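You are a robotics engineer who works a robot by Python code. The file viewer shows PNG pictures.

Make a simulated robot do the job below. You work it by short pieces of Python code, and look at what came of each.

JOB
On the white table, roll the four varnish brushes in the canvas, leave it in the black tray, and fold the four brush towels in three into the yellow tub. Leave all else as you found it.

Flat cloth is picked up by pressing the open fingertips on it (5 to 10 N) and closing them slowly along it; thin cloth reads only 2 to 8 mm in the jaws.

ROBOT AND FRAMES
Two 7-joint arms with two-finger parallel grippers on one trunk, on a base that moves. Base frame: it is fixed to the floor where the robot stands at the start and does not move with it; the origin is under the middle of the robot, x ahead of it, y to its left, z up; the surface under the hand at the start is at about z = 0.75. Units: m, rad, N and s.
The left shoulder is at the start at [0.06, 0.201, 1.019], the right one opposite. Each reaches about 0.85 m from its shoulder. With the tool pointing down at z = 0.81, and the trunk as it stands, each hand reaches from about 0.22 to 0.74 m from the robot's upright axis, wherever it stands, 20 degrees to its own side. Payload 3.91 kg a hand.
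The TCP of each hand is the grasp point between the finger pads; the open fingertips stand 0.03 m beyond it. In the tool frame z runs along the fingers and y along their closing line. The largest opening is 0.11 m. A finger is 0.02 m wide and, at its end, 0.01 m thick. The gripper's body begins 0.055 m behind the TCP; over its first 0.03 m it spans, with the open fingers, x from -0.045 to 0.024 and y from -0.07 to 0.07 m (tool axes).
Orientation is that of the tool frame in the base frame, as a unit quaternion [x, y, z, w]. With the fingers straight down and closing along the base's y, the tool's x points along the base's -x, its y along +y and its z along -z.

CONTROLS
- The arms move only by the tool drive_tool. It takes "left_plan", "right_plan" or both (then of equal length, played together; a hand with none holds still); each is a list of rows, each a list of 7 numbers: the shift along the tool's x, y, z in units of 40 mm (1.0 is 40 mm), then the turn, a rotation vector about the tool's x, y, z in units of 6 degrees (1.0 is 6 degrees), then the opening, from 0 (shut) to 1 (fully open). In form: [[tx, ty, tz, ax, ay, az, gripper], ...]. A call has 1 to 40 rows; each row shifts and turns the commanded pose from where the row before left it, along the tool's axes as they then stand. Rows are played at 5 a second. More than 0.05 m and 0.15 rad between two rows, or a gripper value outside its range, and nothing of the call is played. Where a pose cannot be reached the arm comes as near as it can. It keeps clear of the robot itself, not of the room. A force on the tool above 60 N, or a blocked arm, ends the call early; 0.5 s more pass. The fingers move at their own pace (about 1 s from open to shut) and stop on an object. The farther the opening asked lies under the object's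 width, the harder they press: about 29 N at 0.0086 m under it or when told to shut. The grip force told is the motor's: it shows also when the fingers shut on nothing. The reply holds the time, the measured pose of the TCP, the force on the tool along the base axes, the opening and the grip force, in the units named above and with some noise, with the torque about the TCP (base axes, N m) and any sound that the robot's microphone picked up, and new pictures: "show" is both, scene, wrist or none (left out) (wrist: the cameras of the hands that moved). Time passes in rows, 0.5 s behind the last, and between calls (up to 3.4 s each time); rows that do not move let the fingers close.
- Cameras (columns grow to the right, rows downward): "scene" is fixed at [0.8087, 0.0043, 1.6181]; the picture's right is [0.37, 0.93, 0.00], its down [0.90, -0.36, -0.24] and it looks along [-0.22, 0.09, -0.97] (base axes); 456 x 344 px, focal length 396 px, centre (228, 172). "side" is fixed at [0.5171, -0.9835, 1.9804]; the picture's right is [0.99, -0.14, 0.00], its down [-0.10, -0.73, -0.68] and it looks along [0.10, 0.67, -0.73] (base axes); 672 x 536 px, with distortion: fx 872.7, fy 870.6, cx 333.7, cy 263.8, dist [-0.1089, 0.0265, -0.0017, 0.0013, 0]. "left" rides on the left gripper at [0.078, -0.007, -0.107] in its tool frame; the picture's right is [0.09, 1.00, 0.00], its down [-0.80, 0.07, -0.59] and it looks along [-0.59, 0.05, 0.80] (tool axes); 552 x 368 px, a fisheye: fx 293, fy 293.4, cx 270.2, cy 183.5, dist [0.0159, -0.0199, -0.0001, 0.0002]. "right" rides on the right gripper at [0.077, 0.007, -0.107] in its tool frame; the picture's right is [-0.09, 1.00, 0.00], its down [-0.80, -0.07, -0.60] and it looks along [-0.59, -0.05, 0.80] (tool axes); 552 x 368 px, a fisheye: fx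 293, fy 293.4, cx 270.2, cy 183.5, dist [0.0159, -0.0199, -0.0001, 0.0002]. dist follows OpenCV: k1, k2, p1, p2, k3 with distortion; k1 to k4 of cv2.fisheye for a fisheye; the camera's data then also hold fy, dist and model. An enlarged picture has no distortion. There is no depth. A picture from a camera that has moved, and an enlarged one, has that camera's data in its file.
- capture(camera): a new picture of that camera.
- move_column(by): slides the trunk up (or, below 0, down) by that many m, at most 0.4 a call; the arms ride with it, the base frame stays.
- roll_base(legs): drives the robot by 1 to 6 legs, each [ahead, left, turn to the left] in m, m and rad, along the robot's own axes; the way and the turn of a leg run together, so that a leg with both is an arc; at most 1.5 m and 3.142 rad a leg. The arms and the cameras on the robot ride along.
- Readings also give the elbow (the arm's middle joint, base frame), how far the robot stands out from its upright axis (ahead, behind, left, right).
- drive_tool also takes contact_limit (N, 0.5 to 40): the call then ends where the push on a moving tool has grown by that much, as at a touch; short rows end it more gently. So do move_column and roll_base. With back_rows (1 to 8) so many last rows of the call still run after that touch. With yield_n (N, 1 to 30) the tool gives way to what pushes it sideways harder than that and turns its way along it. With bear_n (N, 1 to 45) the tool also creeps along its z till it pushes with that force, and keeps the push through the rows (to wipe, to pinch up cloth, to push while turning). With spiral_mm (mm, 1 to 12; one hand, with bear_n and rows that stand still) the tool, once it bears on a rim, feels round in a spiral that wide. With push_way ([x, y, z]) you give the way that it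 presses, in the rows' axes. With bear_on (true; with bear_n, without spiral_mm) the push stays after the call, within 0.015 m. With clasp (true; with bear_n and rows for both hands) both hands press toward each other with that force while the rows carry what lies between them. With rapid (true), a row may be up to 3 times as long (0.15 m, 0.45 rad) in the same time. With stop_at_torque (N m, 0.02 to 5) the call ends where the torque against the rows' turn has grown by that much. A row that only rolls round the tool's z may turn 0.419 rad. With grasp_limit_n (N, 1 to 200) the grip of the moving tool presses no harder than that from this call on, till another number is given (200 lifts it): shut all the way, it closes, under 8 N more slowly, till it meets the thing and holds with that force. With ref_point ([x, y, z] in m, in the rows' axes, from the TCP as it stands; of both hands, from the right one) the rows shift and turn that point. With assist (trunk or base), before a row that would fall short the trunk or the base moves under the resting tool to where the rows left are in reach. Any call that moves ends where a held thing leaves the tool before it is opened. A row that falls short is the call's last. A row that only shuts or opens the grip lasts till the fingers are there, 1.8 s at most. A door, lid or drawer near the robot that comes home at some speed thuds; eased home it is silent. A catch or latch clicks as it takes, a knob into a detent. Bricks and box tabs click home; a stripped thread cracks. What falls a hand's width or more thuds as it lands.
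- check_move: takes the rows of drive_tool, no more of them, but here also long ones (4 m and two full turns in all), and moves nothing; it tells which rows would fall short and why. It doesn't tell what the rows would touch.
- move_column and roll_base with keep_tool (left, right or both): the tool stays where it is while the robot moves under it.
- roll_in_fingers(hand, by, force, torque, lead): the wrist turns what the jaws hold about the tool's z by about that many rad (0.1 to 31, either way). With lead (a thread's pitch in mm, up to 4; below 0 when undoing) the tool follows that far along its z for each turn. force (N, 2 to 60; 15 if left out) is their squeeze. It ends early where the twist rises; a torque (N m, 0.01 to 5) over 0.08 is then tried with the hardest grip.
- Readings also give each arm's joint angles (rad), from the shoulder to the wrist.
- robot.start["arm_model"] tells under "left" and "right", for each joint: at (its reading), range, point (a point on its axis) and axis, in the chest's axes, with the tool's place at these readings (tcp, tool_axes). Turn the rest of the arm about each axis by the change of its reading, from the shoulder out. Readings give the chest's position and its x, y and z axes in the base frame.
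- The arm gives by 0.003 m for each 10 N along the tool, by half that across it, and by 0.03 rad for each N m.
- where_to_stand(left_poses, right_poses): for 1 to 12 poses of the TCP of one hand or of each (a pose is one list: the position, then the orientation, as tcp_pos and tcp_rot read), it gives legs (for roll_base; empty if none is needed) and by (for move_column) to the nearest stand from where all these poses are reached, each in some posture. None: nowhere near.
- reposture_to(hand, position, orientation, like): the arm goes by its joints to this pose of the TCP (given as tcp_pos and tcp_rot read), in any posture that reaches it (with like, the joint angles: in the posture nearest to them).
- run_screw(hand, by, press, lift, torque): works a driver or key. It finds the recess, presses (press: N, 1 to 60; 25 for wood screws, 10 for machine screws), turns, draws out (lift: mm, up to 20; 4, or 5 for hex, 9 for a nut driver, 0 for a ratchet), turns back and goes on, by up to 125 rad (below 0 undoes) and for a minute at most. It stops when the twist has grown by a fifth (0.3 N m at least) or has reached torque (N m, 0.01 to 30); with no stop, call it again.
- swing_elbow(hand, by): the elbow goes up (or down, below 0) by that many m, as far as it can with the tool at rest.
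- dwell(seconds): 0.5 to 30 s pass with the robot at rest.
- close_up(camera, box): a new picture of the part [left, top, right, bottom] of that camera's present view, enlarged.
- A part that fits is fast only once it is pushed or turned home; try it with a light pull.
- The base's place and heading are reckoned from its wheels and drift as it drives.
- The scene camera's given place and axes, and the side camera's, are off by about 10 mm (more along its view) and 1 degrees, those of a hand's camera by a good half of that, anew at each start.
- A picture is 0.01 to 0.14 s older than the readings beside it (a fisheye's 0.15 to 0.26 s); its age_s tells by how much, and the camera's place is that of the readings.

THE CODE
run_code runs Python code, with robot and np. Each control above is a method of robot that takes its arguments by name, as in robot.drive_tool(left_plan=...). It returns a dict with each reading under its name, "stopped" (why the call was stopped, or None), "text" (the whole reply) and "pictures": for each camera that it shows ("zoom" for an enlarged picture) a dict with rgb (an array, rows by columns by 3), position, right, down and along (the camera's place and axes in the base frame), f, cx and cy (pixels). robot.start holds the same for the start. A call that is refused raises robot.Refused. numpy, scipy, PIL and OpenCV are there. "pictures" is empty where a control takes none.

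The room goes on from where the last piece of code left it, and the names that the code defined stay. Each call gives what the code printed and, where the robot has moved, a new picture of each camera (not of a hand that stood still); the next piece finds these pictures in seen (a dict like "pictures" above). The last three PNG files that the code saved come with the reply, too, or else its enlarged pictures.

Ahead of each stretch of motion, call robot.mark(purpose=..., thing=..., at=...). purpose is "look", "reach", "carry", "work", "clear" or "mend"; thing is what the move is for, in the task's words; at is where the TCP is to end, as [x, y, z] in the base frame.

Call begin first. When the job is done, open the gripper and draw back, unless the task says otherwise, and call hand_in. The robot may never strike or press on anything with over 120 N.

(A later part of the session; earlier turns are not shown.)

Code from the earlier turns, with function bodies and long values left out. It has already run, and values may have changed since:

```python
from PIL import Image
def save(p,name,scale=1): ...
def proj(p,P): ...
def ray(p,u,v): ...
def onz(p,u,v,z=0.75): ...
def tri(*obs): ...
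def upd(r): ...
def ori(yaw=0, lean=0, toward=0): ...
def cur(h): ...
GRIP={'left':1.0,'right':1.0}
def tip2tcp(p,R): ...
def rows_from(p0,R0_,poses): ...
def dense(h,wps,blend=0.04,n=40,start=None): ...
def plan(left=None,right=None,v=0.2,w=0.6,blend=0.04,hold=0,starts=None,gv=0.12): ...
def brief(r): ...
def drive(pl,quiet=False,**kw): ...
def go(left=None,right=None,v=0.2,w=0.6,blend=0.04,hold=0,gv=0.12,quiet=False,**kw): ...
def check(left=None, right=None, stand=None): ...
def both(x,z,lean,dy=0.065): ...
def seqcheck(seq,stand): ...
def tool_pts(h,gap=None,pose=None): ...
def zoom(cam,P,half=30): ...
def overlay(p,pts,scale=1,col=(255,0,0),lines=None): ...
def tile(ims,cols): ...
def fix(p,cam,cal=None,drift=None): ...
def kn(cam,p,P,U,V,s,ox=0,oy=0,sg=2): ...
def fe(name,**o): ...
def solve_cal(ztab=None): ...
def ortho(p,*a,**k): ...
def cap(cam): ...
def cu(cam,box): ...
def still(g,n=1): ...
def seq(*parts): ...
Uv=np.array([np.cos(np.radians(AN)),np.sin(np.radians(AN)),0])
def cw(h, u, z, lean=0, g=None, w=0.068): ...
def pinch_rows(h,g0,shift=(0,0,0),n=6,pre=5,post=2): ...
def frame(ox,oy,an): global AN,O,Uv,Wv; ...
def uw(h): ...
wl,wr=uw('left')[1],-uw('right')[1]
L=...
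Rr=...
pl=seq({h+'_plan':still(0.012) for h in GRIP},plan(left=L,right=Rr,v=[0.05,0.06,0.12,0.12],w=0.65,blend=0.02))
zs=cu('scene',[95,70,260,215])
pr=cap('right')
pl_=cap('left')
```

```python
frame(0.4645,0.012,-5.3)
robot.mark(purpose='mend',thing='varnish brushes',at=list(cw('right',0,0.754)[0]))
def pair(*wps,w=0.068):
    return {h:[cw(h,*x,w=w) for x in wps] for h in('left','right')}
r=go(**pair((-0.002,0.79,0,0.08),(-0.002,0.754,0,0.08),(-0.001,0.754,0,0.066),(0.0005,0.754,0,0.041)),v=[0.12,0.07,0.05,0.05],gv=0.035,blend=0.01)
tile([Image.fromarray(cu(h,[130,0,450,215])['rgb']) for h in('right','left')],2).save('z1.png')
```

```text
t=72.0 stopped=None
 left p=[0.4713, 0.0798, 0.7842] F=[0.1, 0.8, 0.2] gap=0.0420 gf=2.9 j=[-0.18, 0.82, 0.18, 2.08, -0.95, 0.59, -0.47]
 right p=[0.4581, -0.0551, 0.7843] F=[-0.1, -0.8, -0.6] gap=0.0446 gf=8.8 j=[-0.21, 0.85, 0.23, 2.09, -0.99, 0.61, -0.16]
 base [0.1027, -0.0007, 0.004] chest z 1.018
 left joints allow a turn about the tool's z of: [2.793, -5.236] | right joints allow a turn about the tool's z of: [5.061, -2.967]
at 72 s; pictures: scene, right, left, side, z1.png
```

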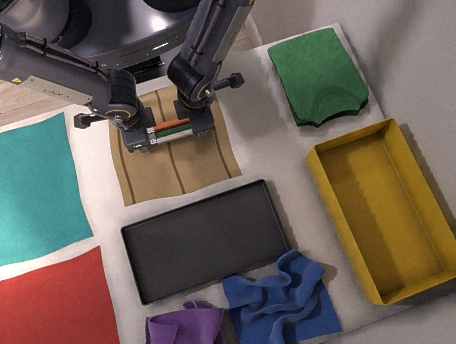

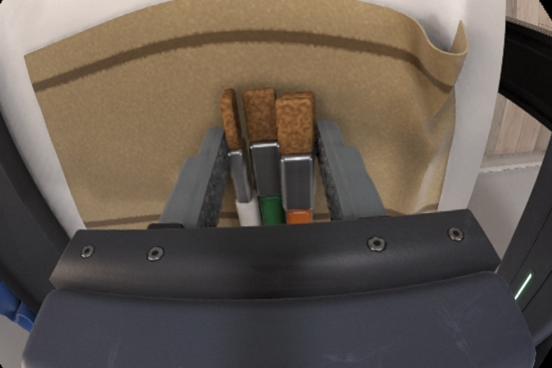

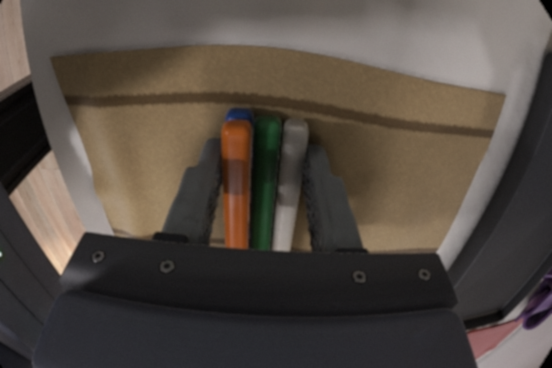

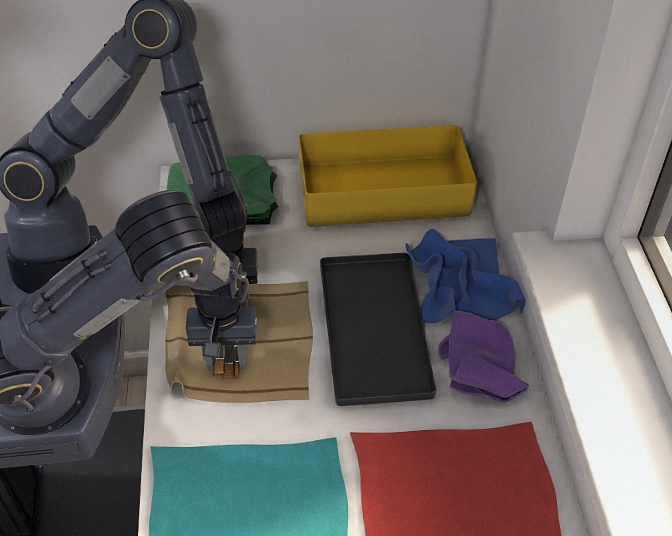

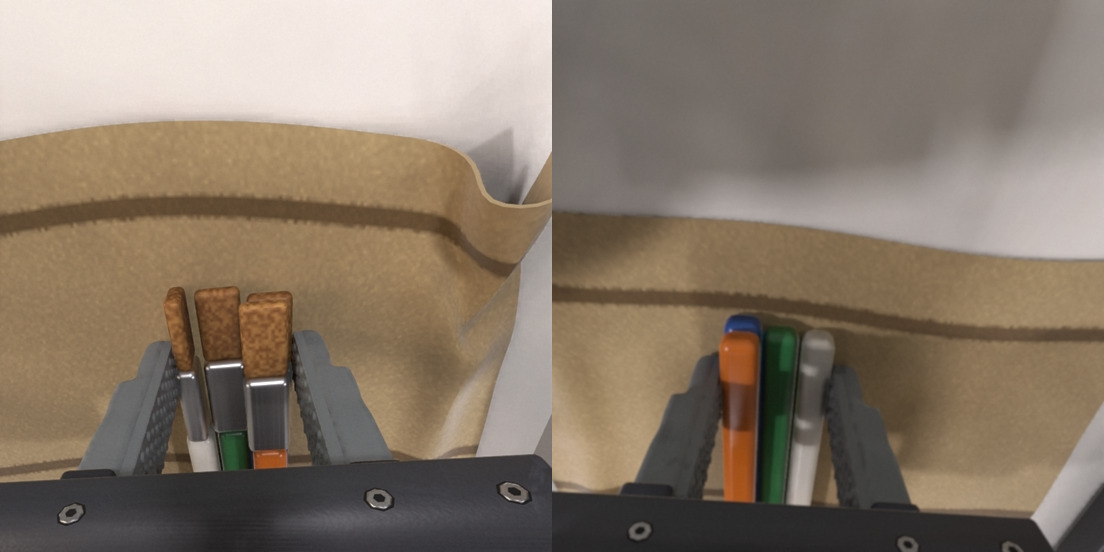

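```python
WL,WR=0.072,0.062
L=[cw('left',0,0.795,0,0.054),cw('left',-0.092,0.795,0,0.024,WL),cw('left',-0.092,0.754,0,0.024,WL)]
Rr=[cw('right',0,0.795,0,0.054),cw('right',-0.085,0.795,0,0.024,WR),cw('right',-0.085,0.754,0,0.024,WR)]
robot.mark(purpose='mend',thing='canvas',at=list(Rr[-1][0]))
for h in GRIP: GRIP[h]=0.054/0.11
pl=seq({h+'_plan':still(0.054) for h in GRIP},plan(left=L,right=Rr,v=[0.1,0.14,0.07],blend=0.015))
t=robot.check_move(**pl)['text'];print(t)
if t.startswith('every'):
    r=drive(pl)
    tile([Image.fromarray(cu(h,[130,0,450,215])['rgb']) for h in('right','left')],2).save('z1.png')
```

```text
every row is in reach
t=74.9 stopped=None
 left p=[0.379, 0.0926, 0.7834] F=[-0.1, -0.1, 0.2] gap=0.0240 gf=0.0 j=[-0.38, 0.75, 0.03, 2.39, -1.19, 0.37, -0.07]
 right p=[0.3742, -0.0426, 0.7837] F=[0.0, 0.0, 0.1] gap=0.0244 gf=0.1 j=[-0.46, 0.83, 0.14, 2.31, -1.13, 0.45, 0.22]
 base [0.1027, -0.0007, 0.004] chest z 1.018
 left joints allow a turn about the tool's z of: [2.967, -5.411] | right joints allow a turn about the tool's z of: [5.061, -3.316]
at 75 s; pictures: scene, right, left, side, z1.png
```

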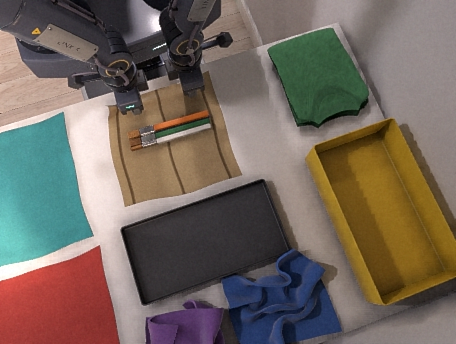

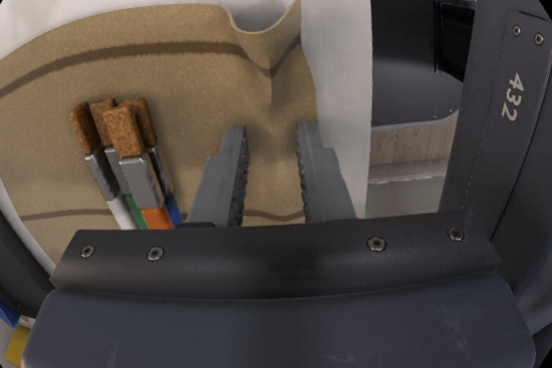

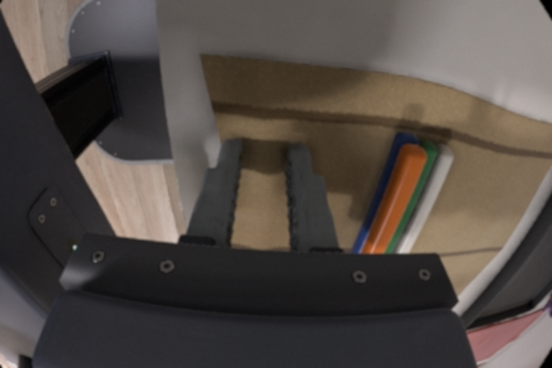

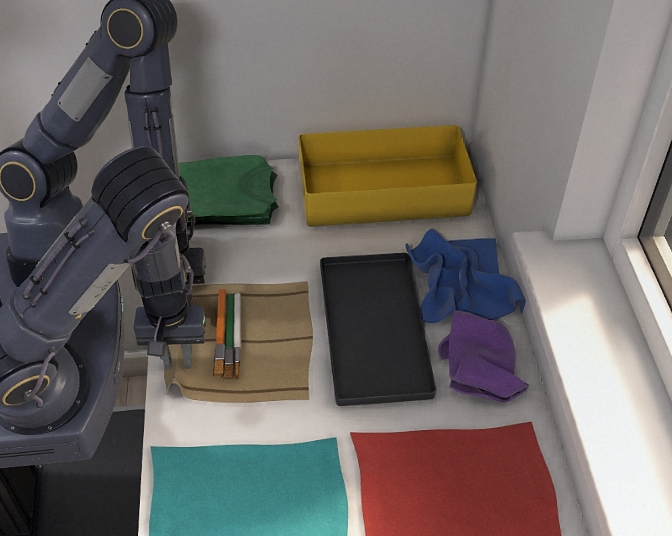

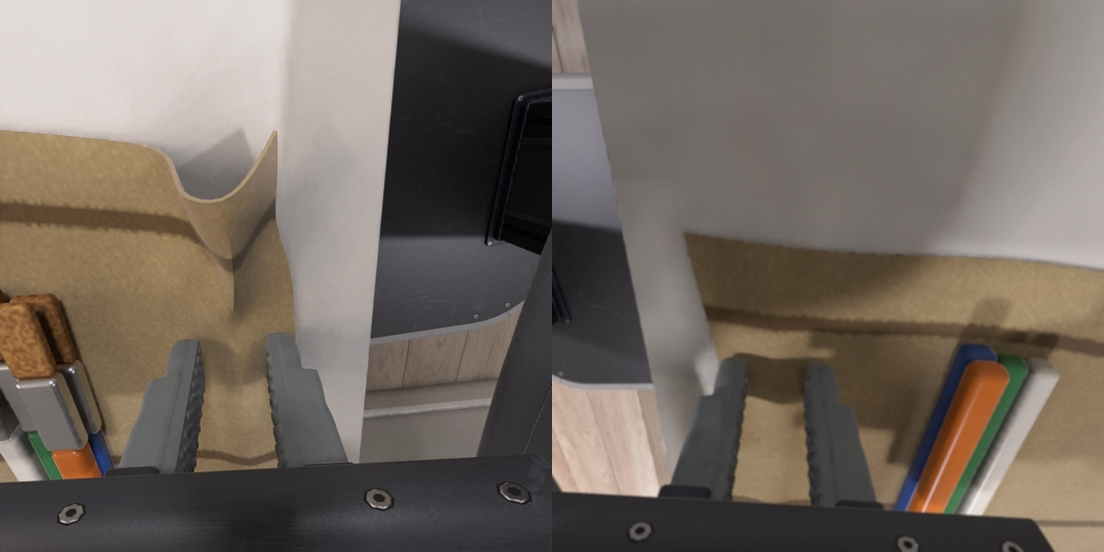

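```python
robot.mark(purpose='work',thing='canvas',at=list(cw('right',-0.076,0.751,0,0,WR)[0]))
r=drive({h+'_plan':pinch_rows(h,0.024,Uv*0.009,n=5) for h in('left','right')},bear_n=7)
tile([Image.fromarray(cu(h,[130,0,450,215])['rgb']) for h in('right','left')],2).save('z1.png')
zs=cu('scene',[95,70,260,215]);ortho(zs,(0.33,0.63),(-0.16,0.16),z=0.762,res=0.0005,grid=0.02,name='o1.png')
print(uw('left'),uw('right'))
```

```text
t=77.5 stopped=None
 left p=[0.3875, 0.0917, 0.7817] F=[-0.8, 0.2, 8.9] gap=0.0000 gf=23.1 j=[-0.35, 0.76, 0.05, 2.35, -1.16, 0.4, -0.12]
 right p=[0.3825, -0.0426, 0.7816] F=[-1.6, 0.1, 5.8] gap=0.0022 gf=28.9 j=[-0.43, 0.84, 0.15, 2.29, -1.12, 0.46, 0.18]
 base [0.1027, -0.0007, 0.004] chest z 1.018
 left joints allow a turn about the tool's z of: [2.967, -5.411] | right joints allow a turn about the tool's z of: [5.061, -3.316]
[-0.0841  0.0724  0.7517] [-0.0766 -0.062   0.7516]
at 78 s; pictures: scene, right, left, side, z1.png, o1.png
```

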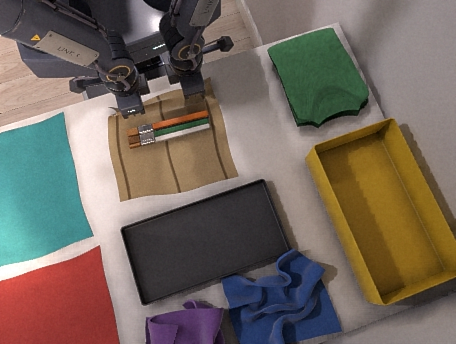

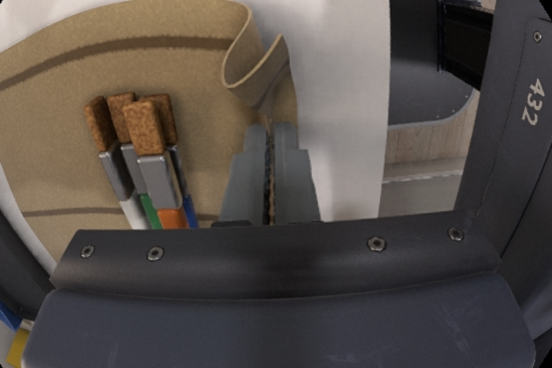

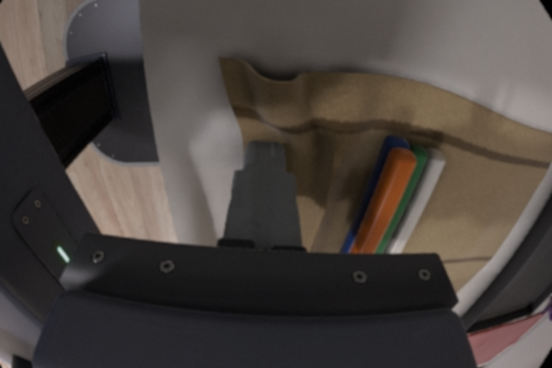

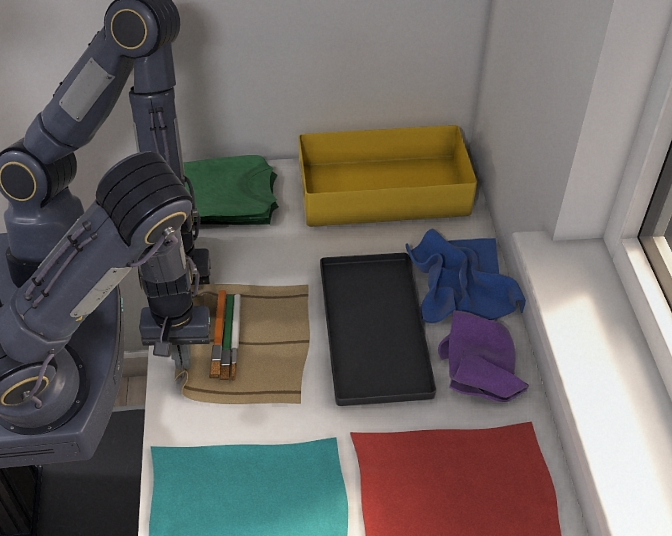

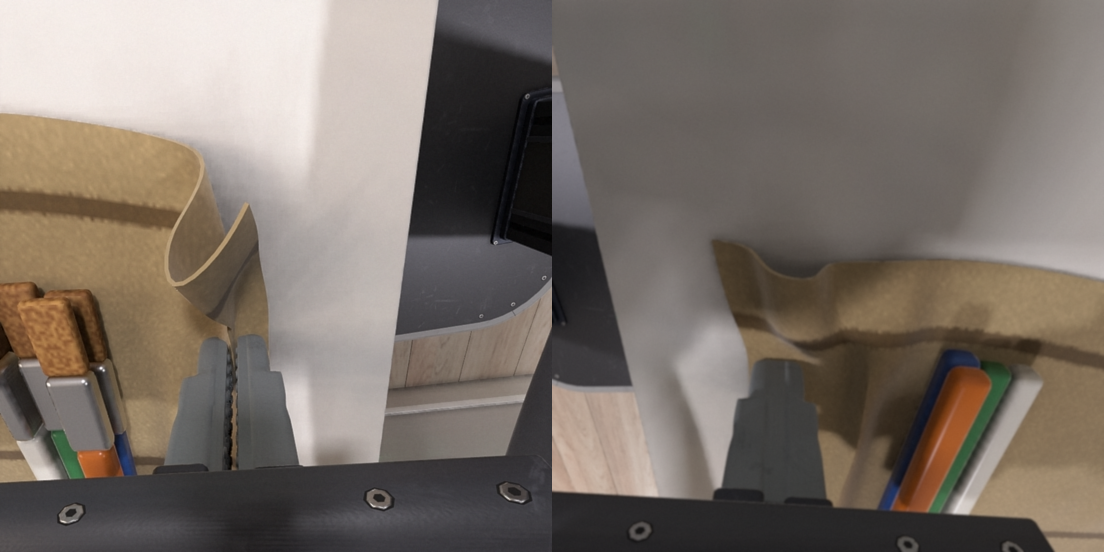

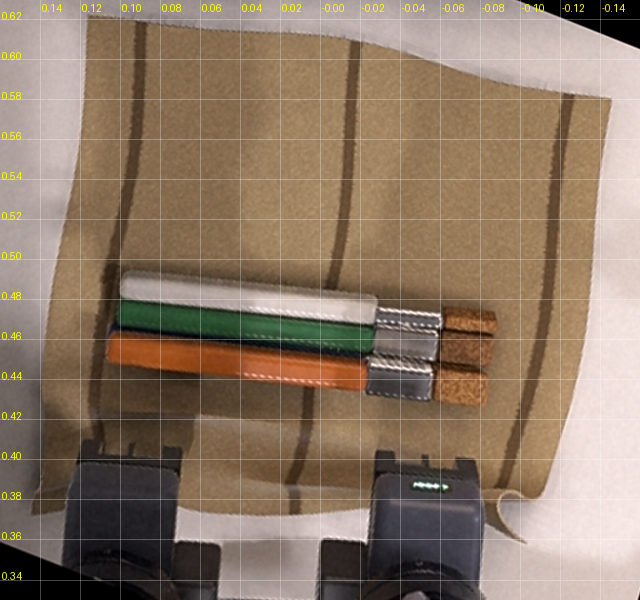

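```python
robot.mark(purpose='mend',thing='canvas',at=list(cw('left',-0.062,0.751,0,0,WL)[0]))
r=go(left=[cw('left',-0.083,0.763,0,0.004,WL),cw('left',-0.074,0.764,0,0.034,WL),cw('left',-0.074,0.7545,0,0.034,WL)],v=0.05,gv=0.06,blend=0.005)
save(cu('left',[130,0,450,215]),'z1.png')
```

```text
t=79.1 stopped=None
 left p=[0.398, 0.0903, 0.7821] F=[0.0, -0.1, 0.4] gap=0.0336 gf=0.1 j=[-0.32, 0.76, 0.07, 2.33, -1.13, 0.41, -0.18]
 right p=[0.3826, -0.0426, 0.7817] F=[-1.5, 0.2, 5.1] gap=0.0022 gf=29.1 j=[-0.43, 0.84, 0.15, 2.29, -1.12, 0.46, 0.18]
 base [0.1027, -0.0007, 0.004] chest z 1.018
 left joints allow a turn about the tool's z of: [2.967, -5.411]
at 79 s; pictures: scene, left, side, z1.png
```

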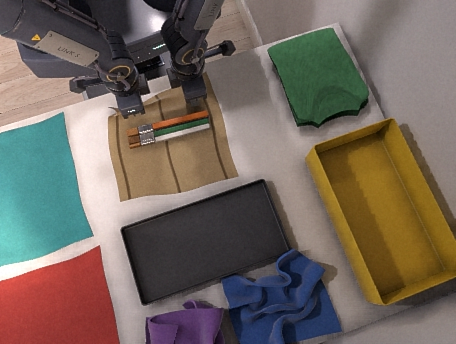

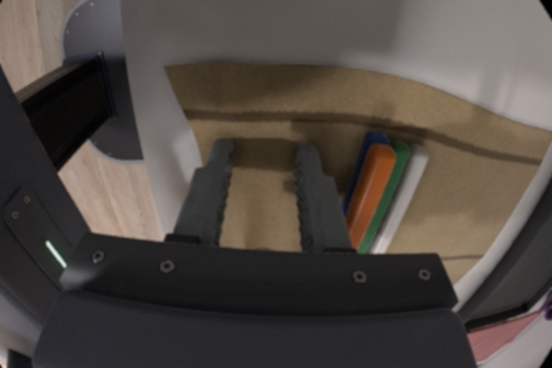

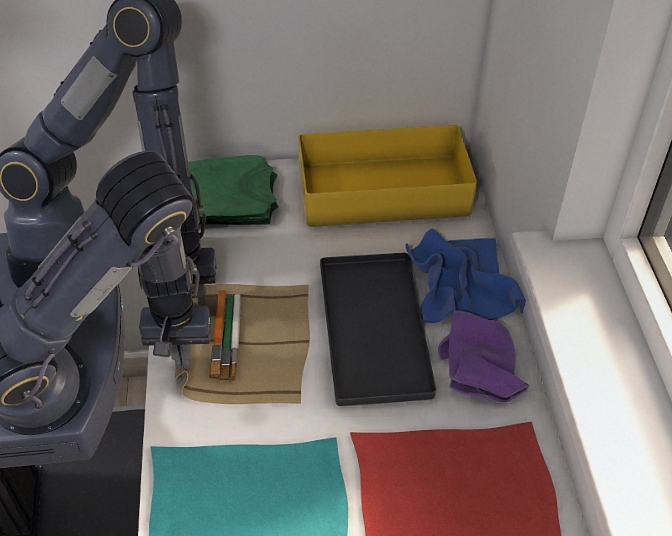

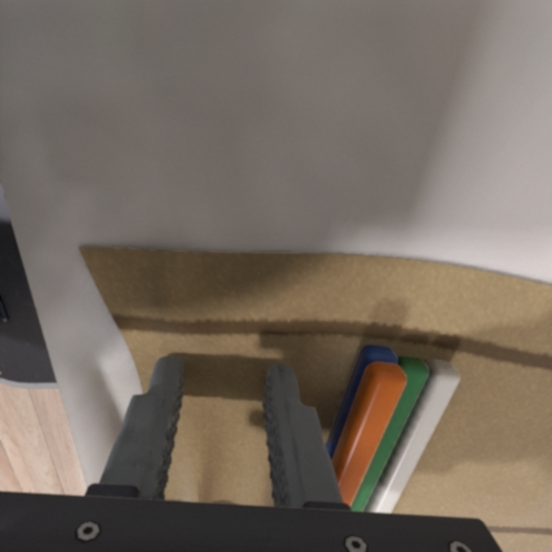

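```python
r=go(left=[cw('left',-0.0775,0.7545,0,0.034,WL),cw('left',-0.081,0.753,0,0.034,WL)],v=0.03,blend=0.002,quiet=True)
robot.mark(purpose='work',thing='canvas',at=list(cw('left',-0.068,0.751,0,0,WL)[0]))
r=drive({'left_plan':pinch_rows('left',0.034,Uv*0.012,n=6)},bear_n=7)
tile([Image.fromarray(cu(h,[130,0,450,215])['rgb']) for h in('right','left')],2).save('z1.png')
zs=cu('scene',[95,70,260,215]);ortho(zs,(0.33,0.63),(-0.16,0.16),z=0.762,res=0.0005,grid=0.02,name='o1.png')
print(uw('left'),uw('right'))
```

```text
t=83.0 stopped=None
 left p=[0.4027, 0.0904, 0.7818] F=[-1.0, 0.0, 5.5] gap=0.0018 gf=28.9 j=[-0.31, 0.77, 0.08, 2.31, -1.11, 0.43, -0.2]
 right p=[0.3827, -0.0425, 0.7816] F=[-1.4, 0.0, 5.9] gap=0.0022 gf=29.1 j=[-0.43, 0.84, 0.15, 2.29, -1.12, 0.46, 0.18]
 base [0.1027, -0.0007, 0.004] chest z 1.018
 left joints allow a turn about the tool's z of: [2.967, -5.411]
[-0.0688  0.0724  0.7518] [-0.0764 -0.0619  0.7516]
at 83 s; pictures: scene, left, side, z1.png, o1.png
```

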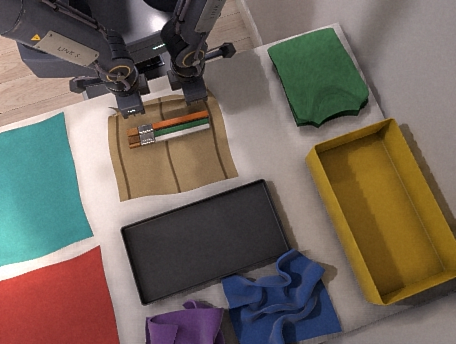

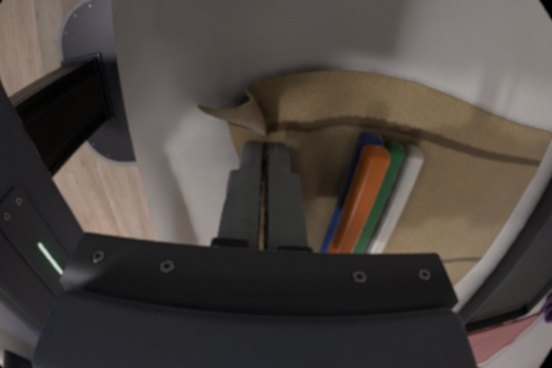

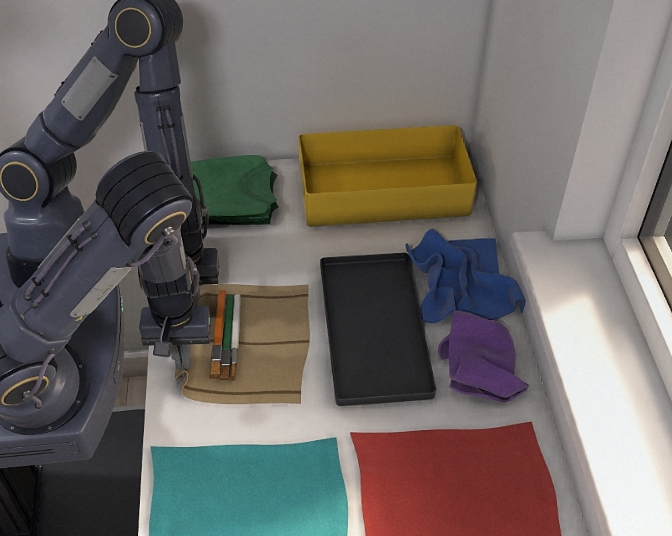

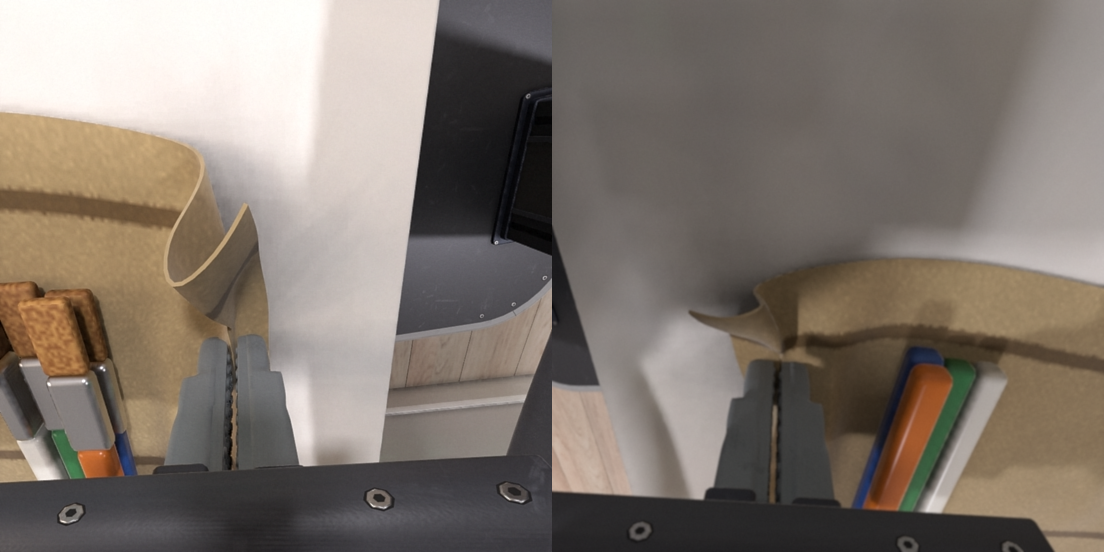

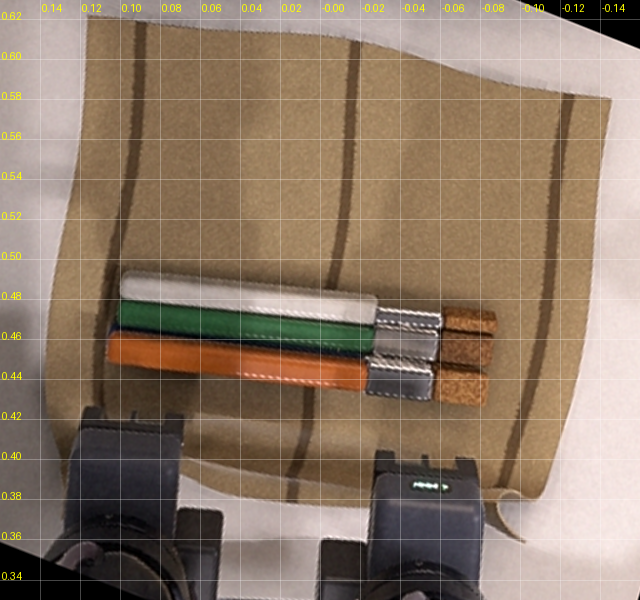

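```python
frame(0.461,0.012,-6.5)
print(uw('left'),uw('right'))
WL,WR=uw('left')[1],-uw('right')[1]
L=[cw('left',-0.058,0.775,8,0,WL),cw('left',-0.03,0.797,25,0,WL),cw('left',0.002,0.79,42,0,WL),cw('left',0.022,0.783,50,0,WL)]
Rr=[cw('right',-0.061,0.776,8,0,WR),cw('right',-0.03,0.799,25,0,WR),cw('right',0.003,0.791,42,0,WR),cw('right',0.024,0.783,50,0,WR)]
robot.mark(purpose='work',thing='canvas',at=list(Rr[-1][0]))
pl=plan(left=L,right=Rr,v=[0.06,0.06,0.05,0.03],w=0.45,blend=0.02);t=robot.check_move(**pl)['text'];print(t)
def ends(name='z1.png',box=(130,0,450,215)): tile([Image.fromarray(cu(h,box)['rgb']) for h in('right','left')],2).save(name)
if t.startswith('every'):
    r=drive(pl);ends();save(cu('scene',[95,85,250,200]),'z2.png',2)
```

```text
[-0.0668  0.0713  0.7518] [-0.0716 -0.0631  0.7516]
every row is in reach
t=86.7 stopped=None
 left p=[0.5135, 0.0776, 0.8009] F=[0.2, -0.6, -0.1] gap=0.0018 gf=28.8 j=[-0.0, 1.25, 0.35, 1.25, -0.4, 1.67, -1.04]
 right p=[0.5011, -0.0568, 0.8011] F=[-0.1, 0.2, 0.5] gap=0.0022 gf=28.6 j=[0.1, 1.24, 0.48, 1.33, -0.37, 1.57, -0.82]
 base [0.1027, -0.0007, 0.004] chest z 1.018
 left joints allow a turn about the tool's z of: [2.269, -5.061] | right joints allow a turn about the tool's z of: [4.887, -2.618]
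at 87 s; pictures: scene, right, left, side, z1.png, z2.png
```

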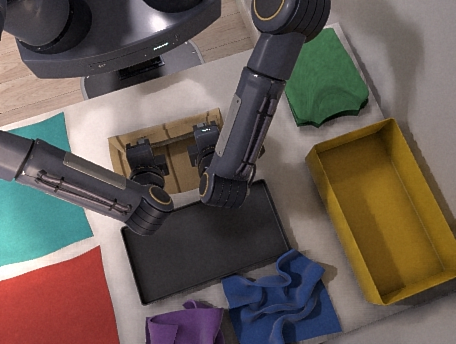

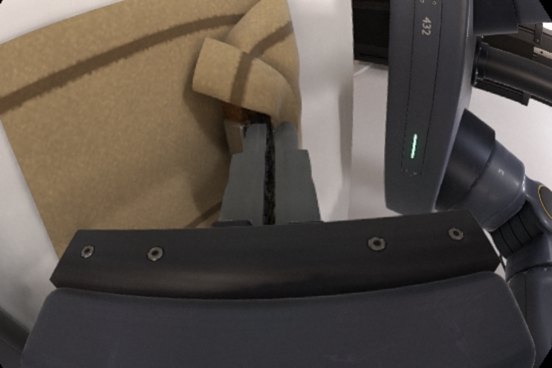

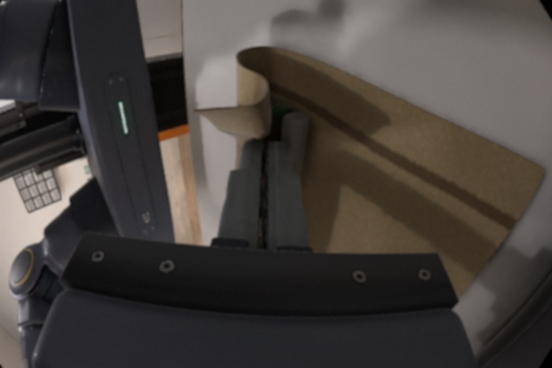

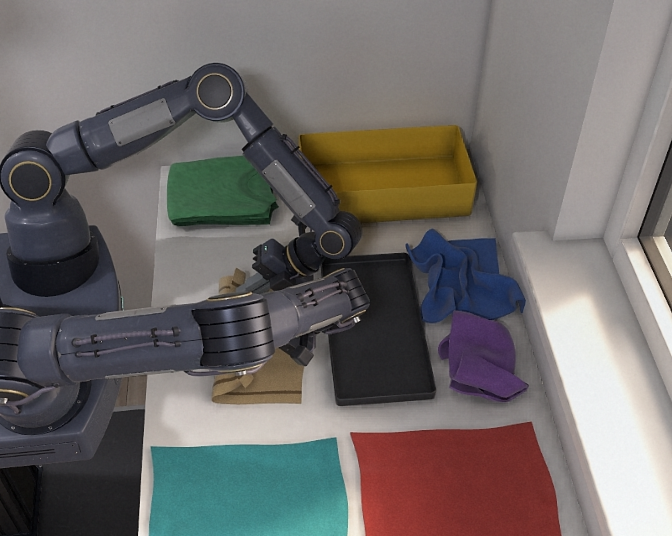

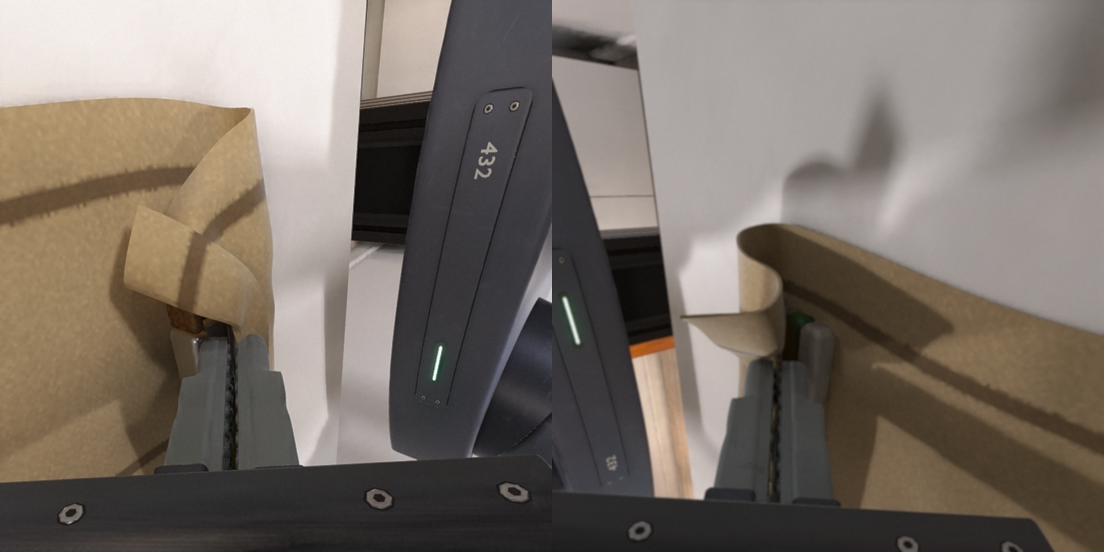

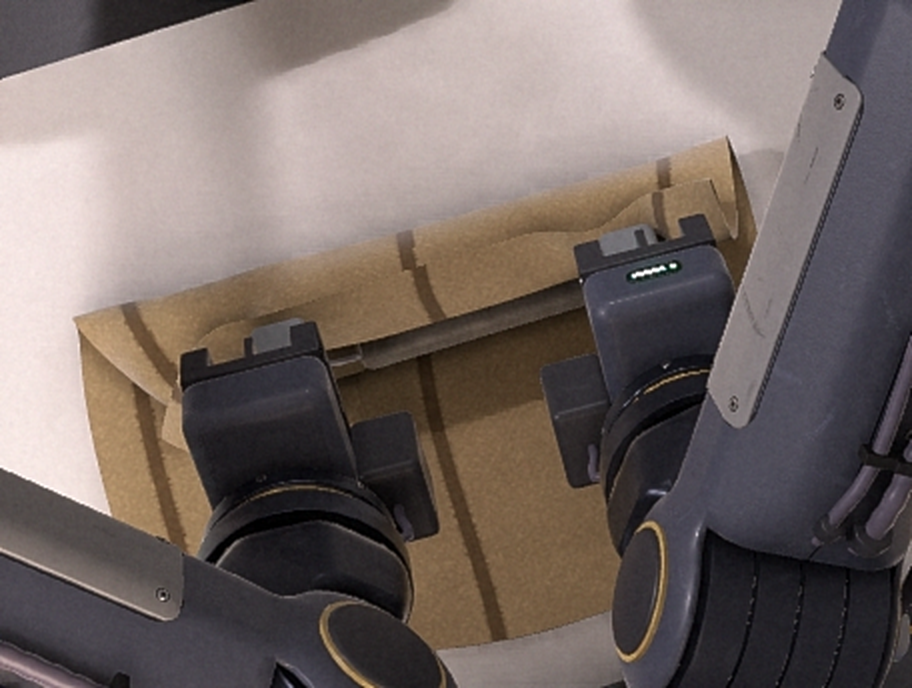

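```python
GRIP['right']=0.012/0.11
Rr=[cw('right',0.045,0.784,50,0.012,WR),cw('right',0.062,0.79,45,0.016,WR),cw('right',0.045,0.815,15,0.05,0.066),cw('right',0.012,0.815,-5,0.075,0.066)]
robot.mark(purpose='work',thing='canvas',at=list(Rr[-1][0]))
pl=seq({'right_plan':still(0.012)},plan(right=Rr,v=[0.04,0.06,0.12,0.12],w=0.65,blend=0.02));t=robot.check_move(**pl)['text'];print(t)
if t.startswith('every'):
    r=drive(pl);ends();save(cu('scene',[95,85,250,200]),'z2.png',2);save(cu('side',[170,270,330,410]),'z3.png',1.3)
```

```text
every row is in reach
t=90.0 stopped=None
 left p=[0.5136, 0.0777, 0.8009] F=[0.3, -0.2, -0.3] gap=0.0018 gf=28.8 j=[-0.0, 1.25, 0.35, 1.25, -0.4, 1.68, -1.05]
 right p=[0.4624, -0.0551, 0.8448] F=[0.2, -0.1, 0.1] gap=0.0754 gf=0.1 j=[-0.22, 0.67, 0.33, 2.13, -0.96, 0.71, -0.14]
 base [0.1027, -0.0007, 0.004] chest z 1.018
 right joints allow a turn about the tool's z of: [5.061, -3.142]
at 90 s; pictures: scene, right, side, z1.png, z2.png, z3.png
```

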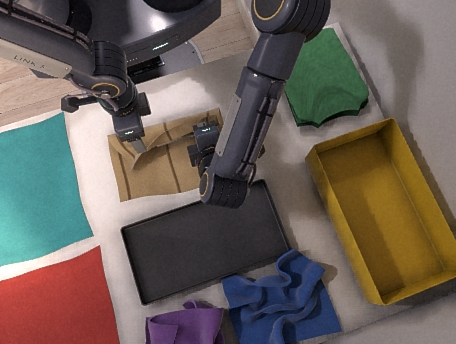

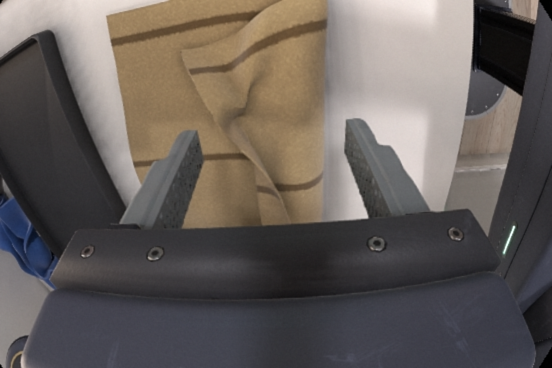

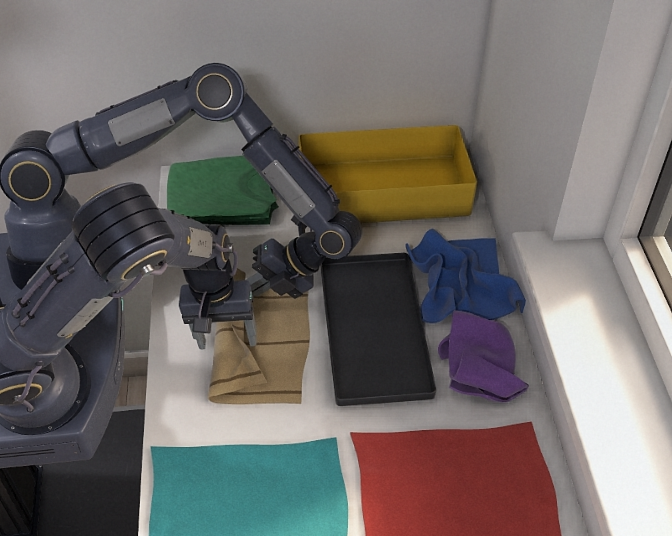

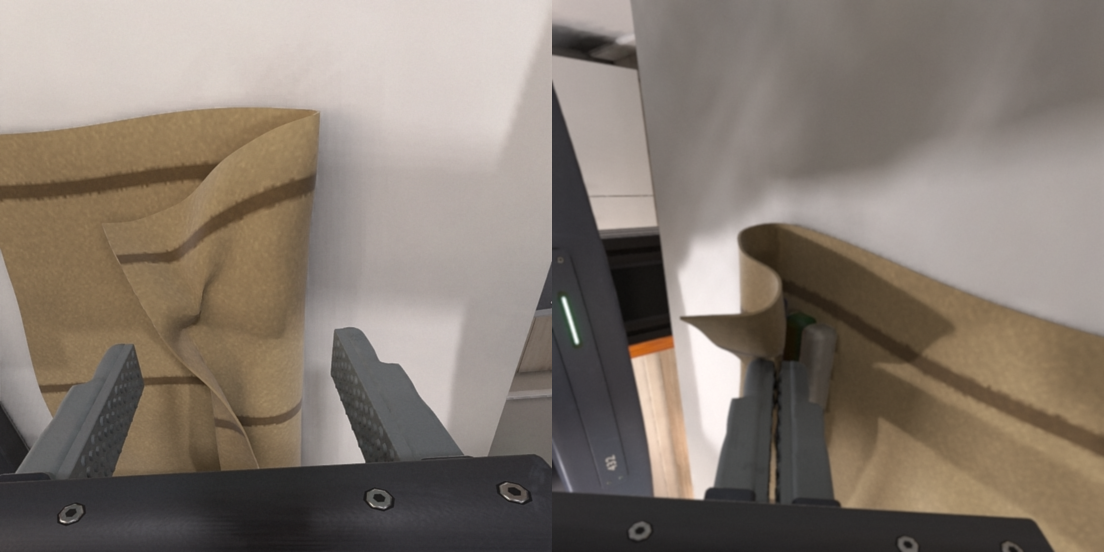

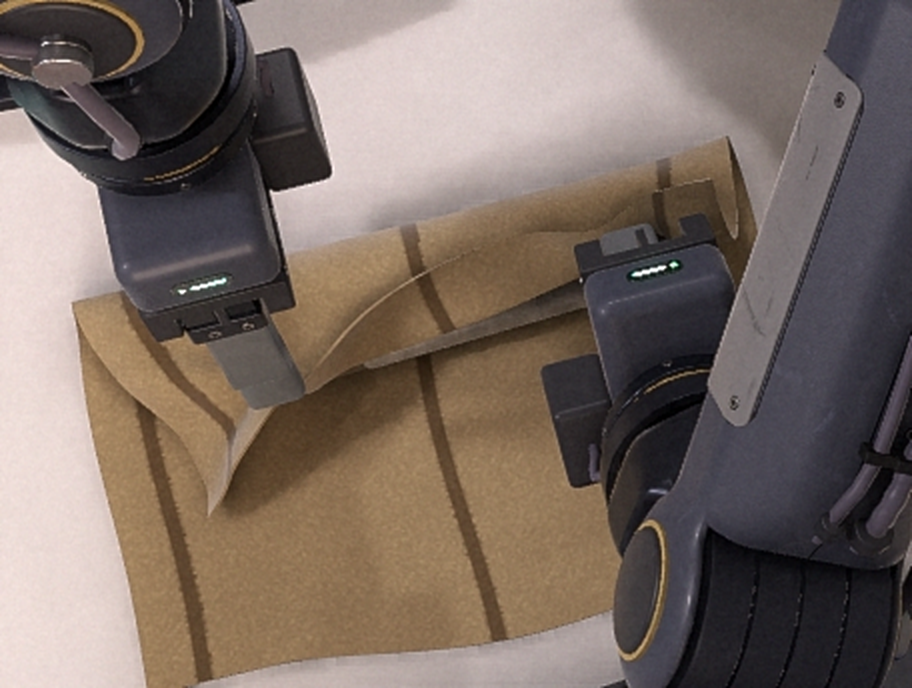

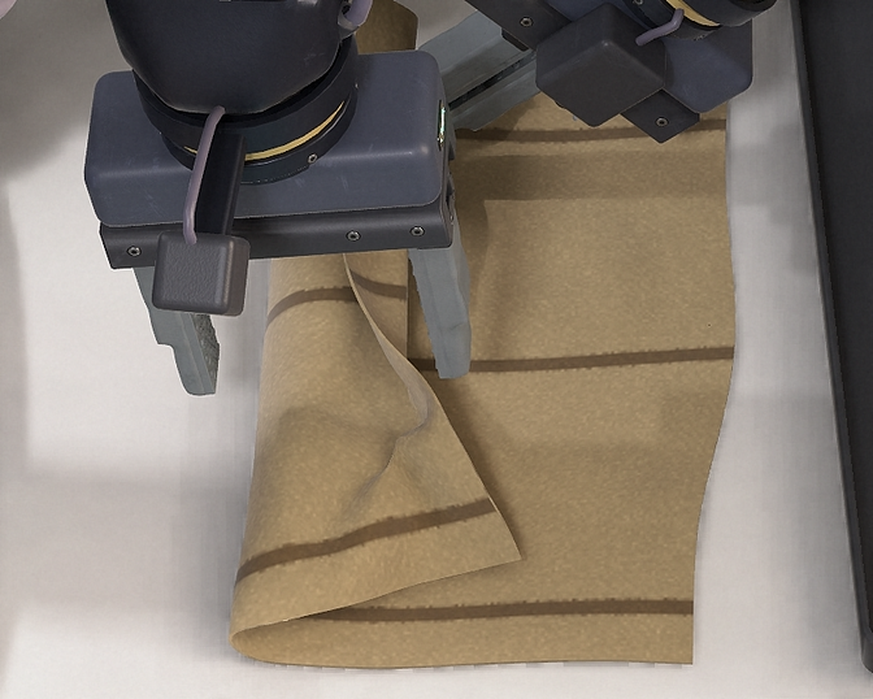

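```python
zs=cu('scene',[95,70,260,215]);zd=cu('side',[170,260,340,420]);pr=cu('right',[100,0,420,230])
tile([ortho(z,(0.38,0.63),(-0.16,0.16),z=0.762,res=0.0005,grid=0.02) for z in(zs,zd,pr,cap('left'))],2).save('o1.png')
```

```text
at 90 s; pictures: o1.png
```

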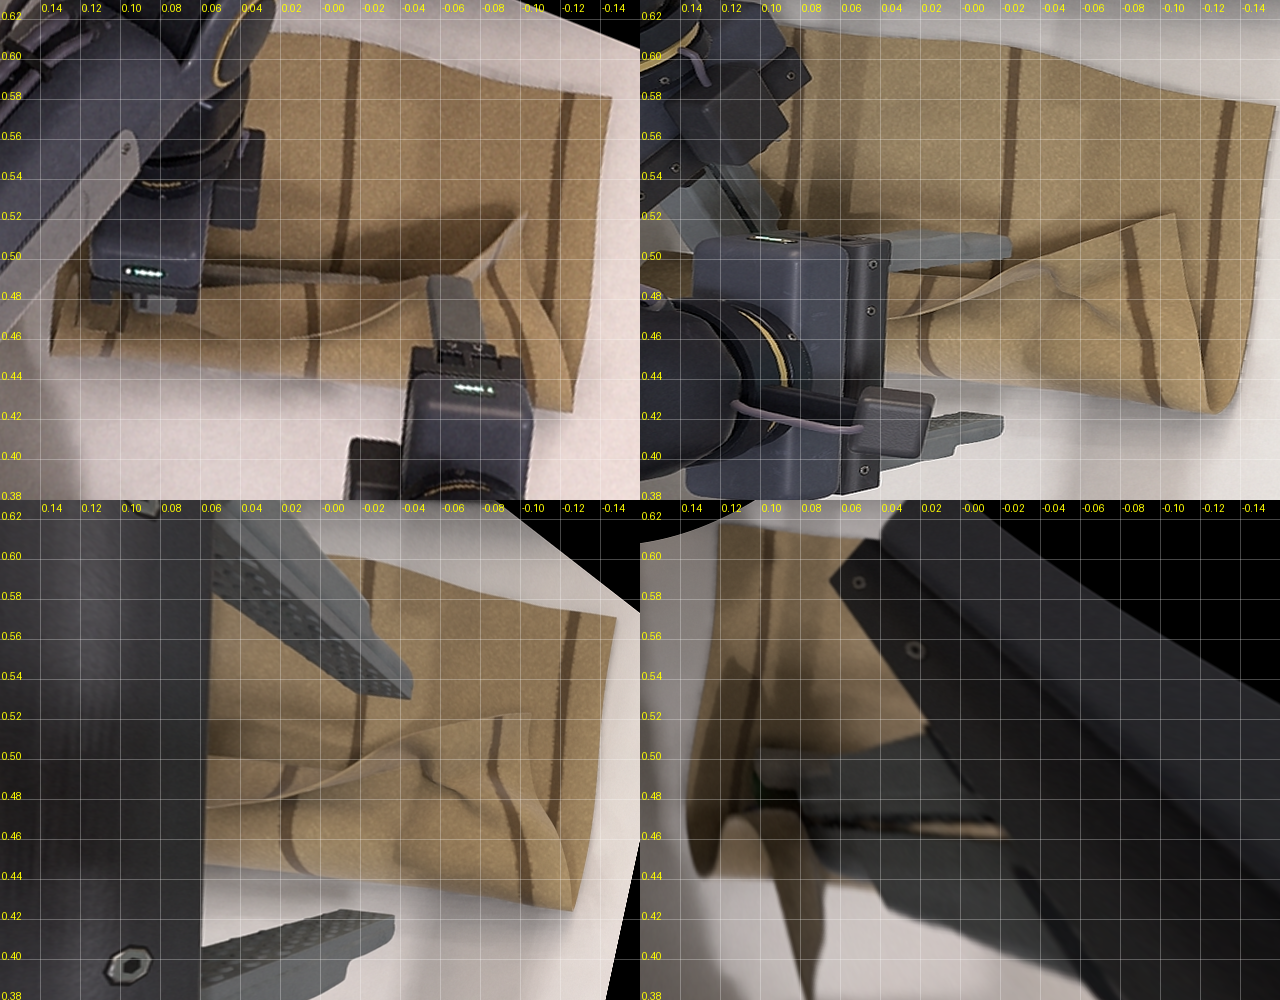

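```python
frame(0.4665,0.012,-6.5)
WR=0.071
Rr=[cw('right',-0.02,0.797,0,0.075,WR),cw('right',-0.006,0.777,0,0.075,WR),cw('right',-0.005,0.756,0,0.074,WR),cw('right',0.002,0.7555,0,0.054,WR)]
robot.mark(purpose='work',thing='canvas',at=list(Rr[-1][0]))
pl=seq(plan(right=Rr,v=[0.1,0.05,0.04,0.03],gv=0.04,blend=0.01),{'right_plan':still(0)})
r=drive(pl,grasp_limit_n=12);ends();save(cu('scene',[95,85,250,200]),'z2.png',2);save(cu('side',[170,270,330,410]),'z3.png',1.3)
```

```text
t=94.4 stopped=None
 left p=[0.5136, 0.0778, 0.8009] F=[0.2, -0.2, -0.1] gap=0.0018 gf=28.5 j=[-0.0, 1.25, 0.35, 1.25, -0.4, 1.67, -1.05]
 right p=[0.4604, -0.0584, 0.7858] F=[0.4, -0.3, 1.6] gap=0.0280 gf=10.9 j=[-0.18, 0.84, 0.26, 2.09, -1.0, 0.63, -0.14]
 base [0.1027, -0.0007, 0.004] chest z 1.018
 right joints allow a turn about the tool's z of: [5.061, -2.967]
at 95 s; pictures: scene, right, side, z1.png, z2.png, z3.png
```

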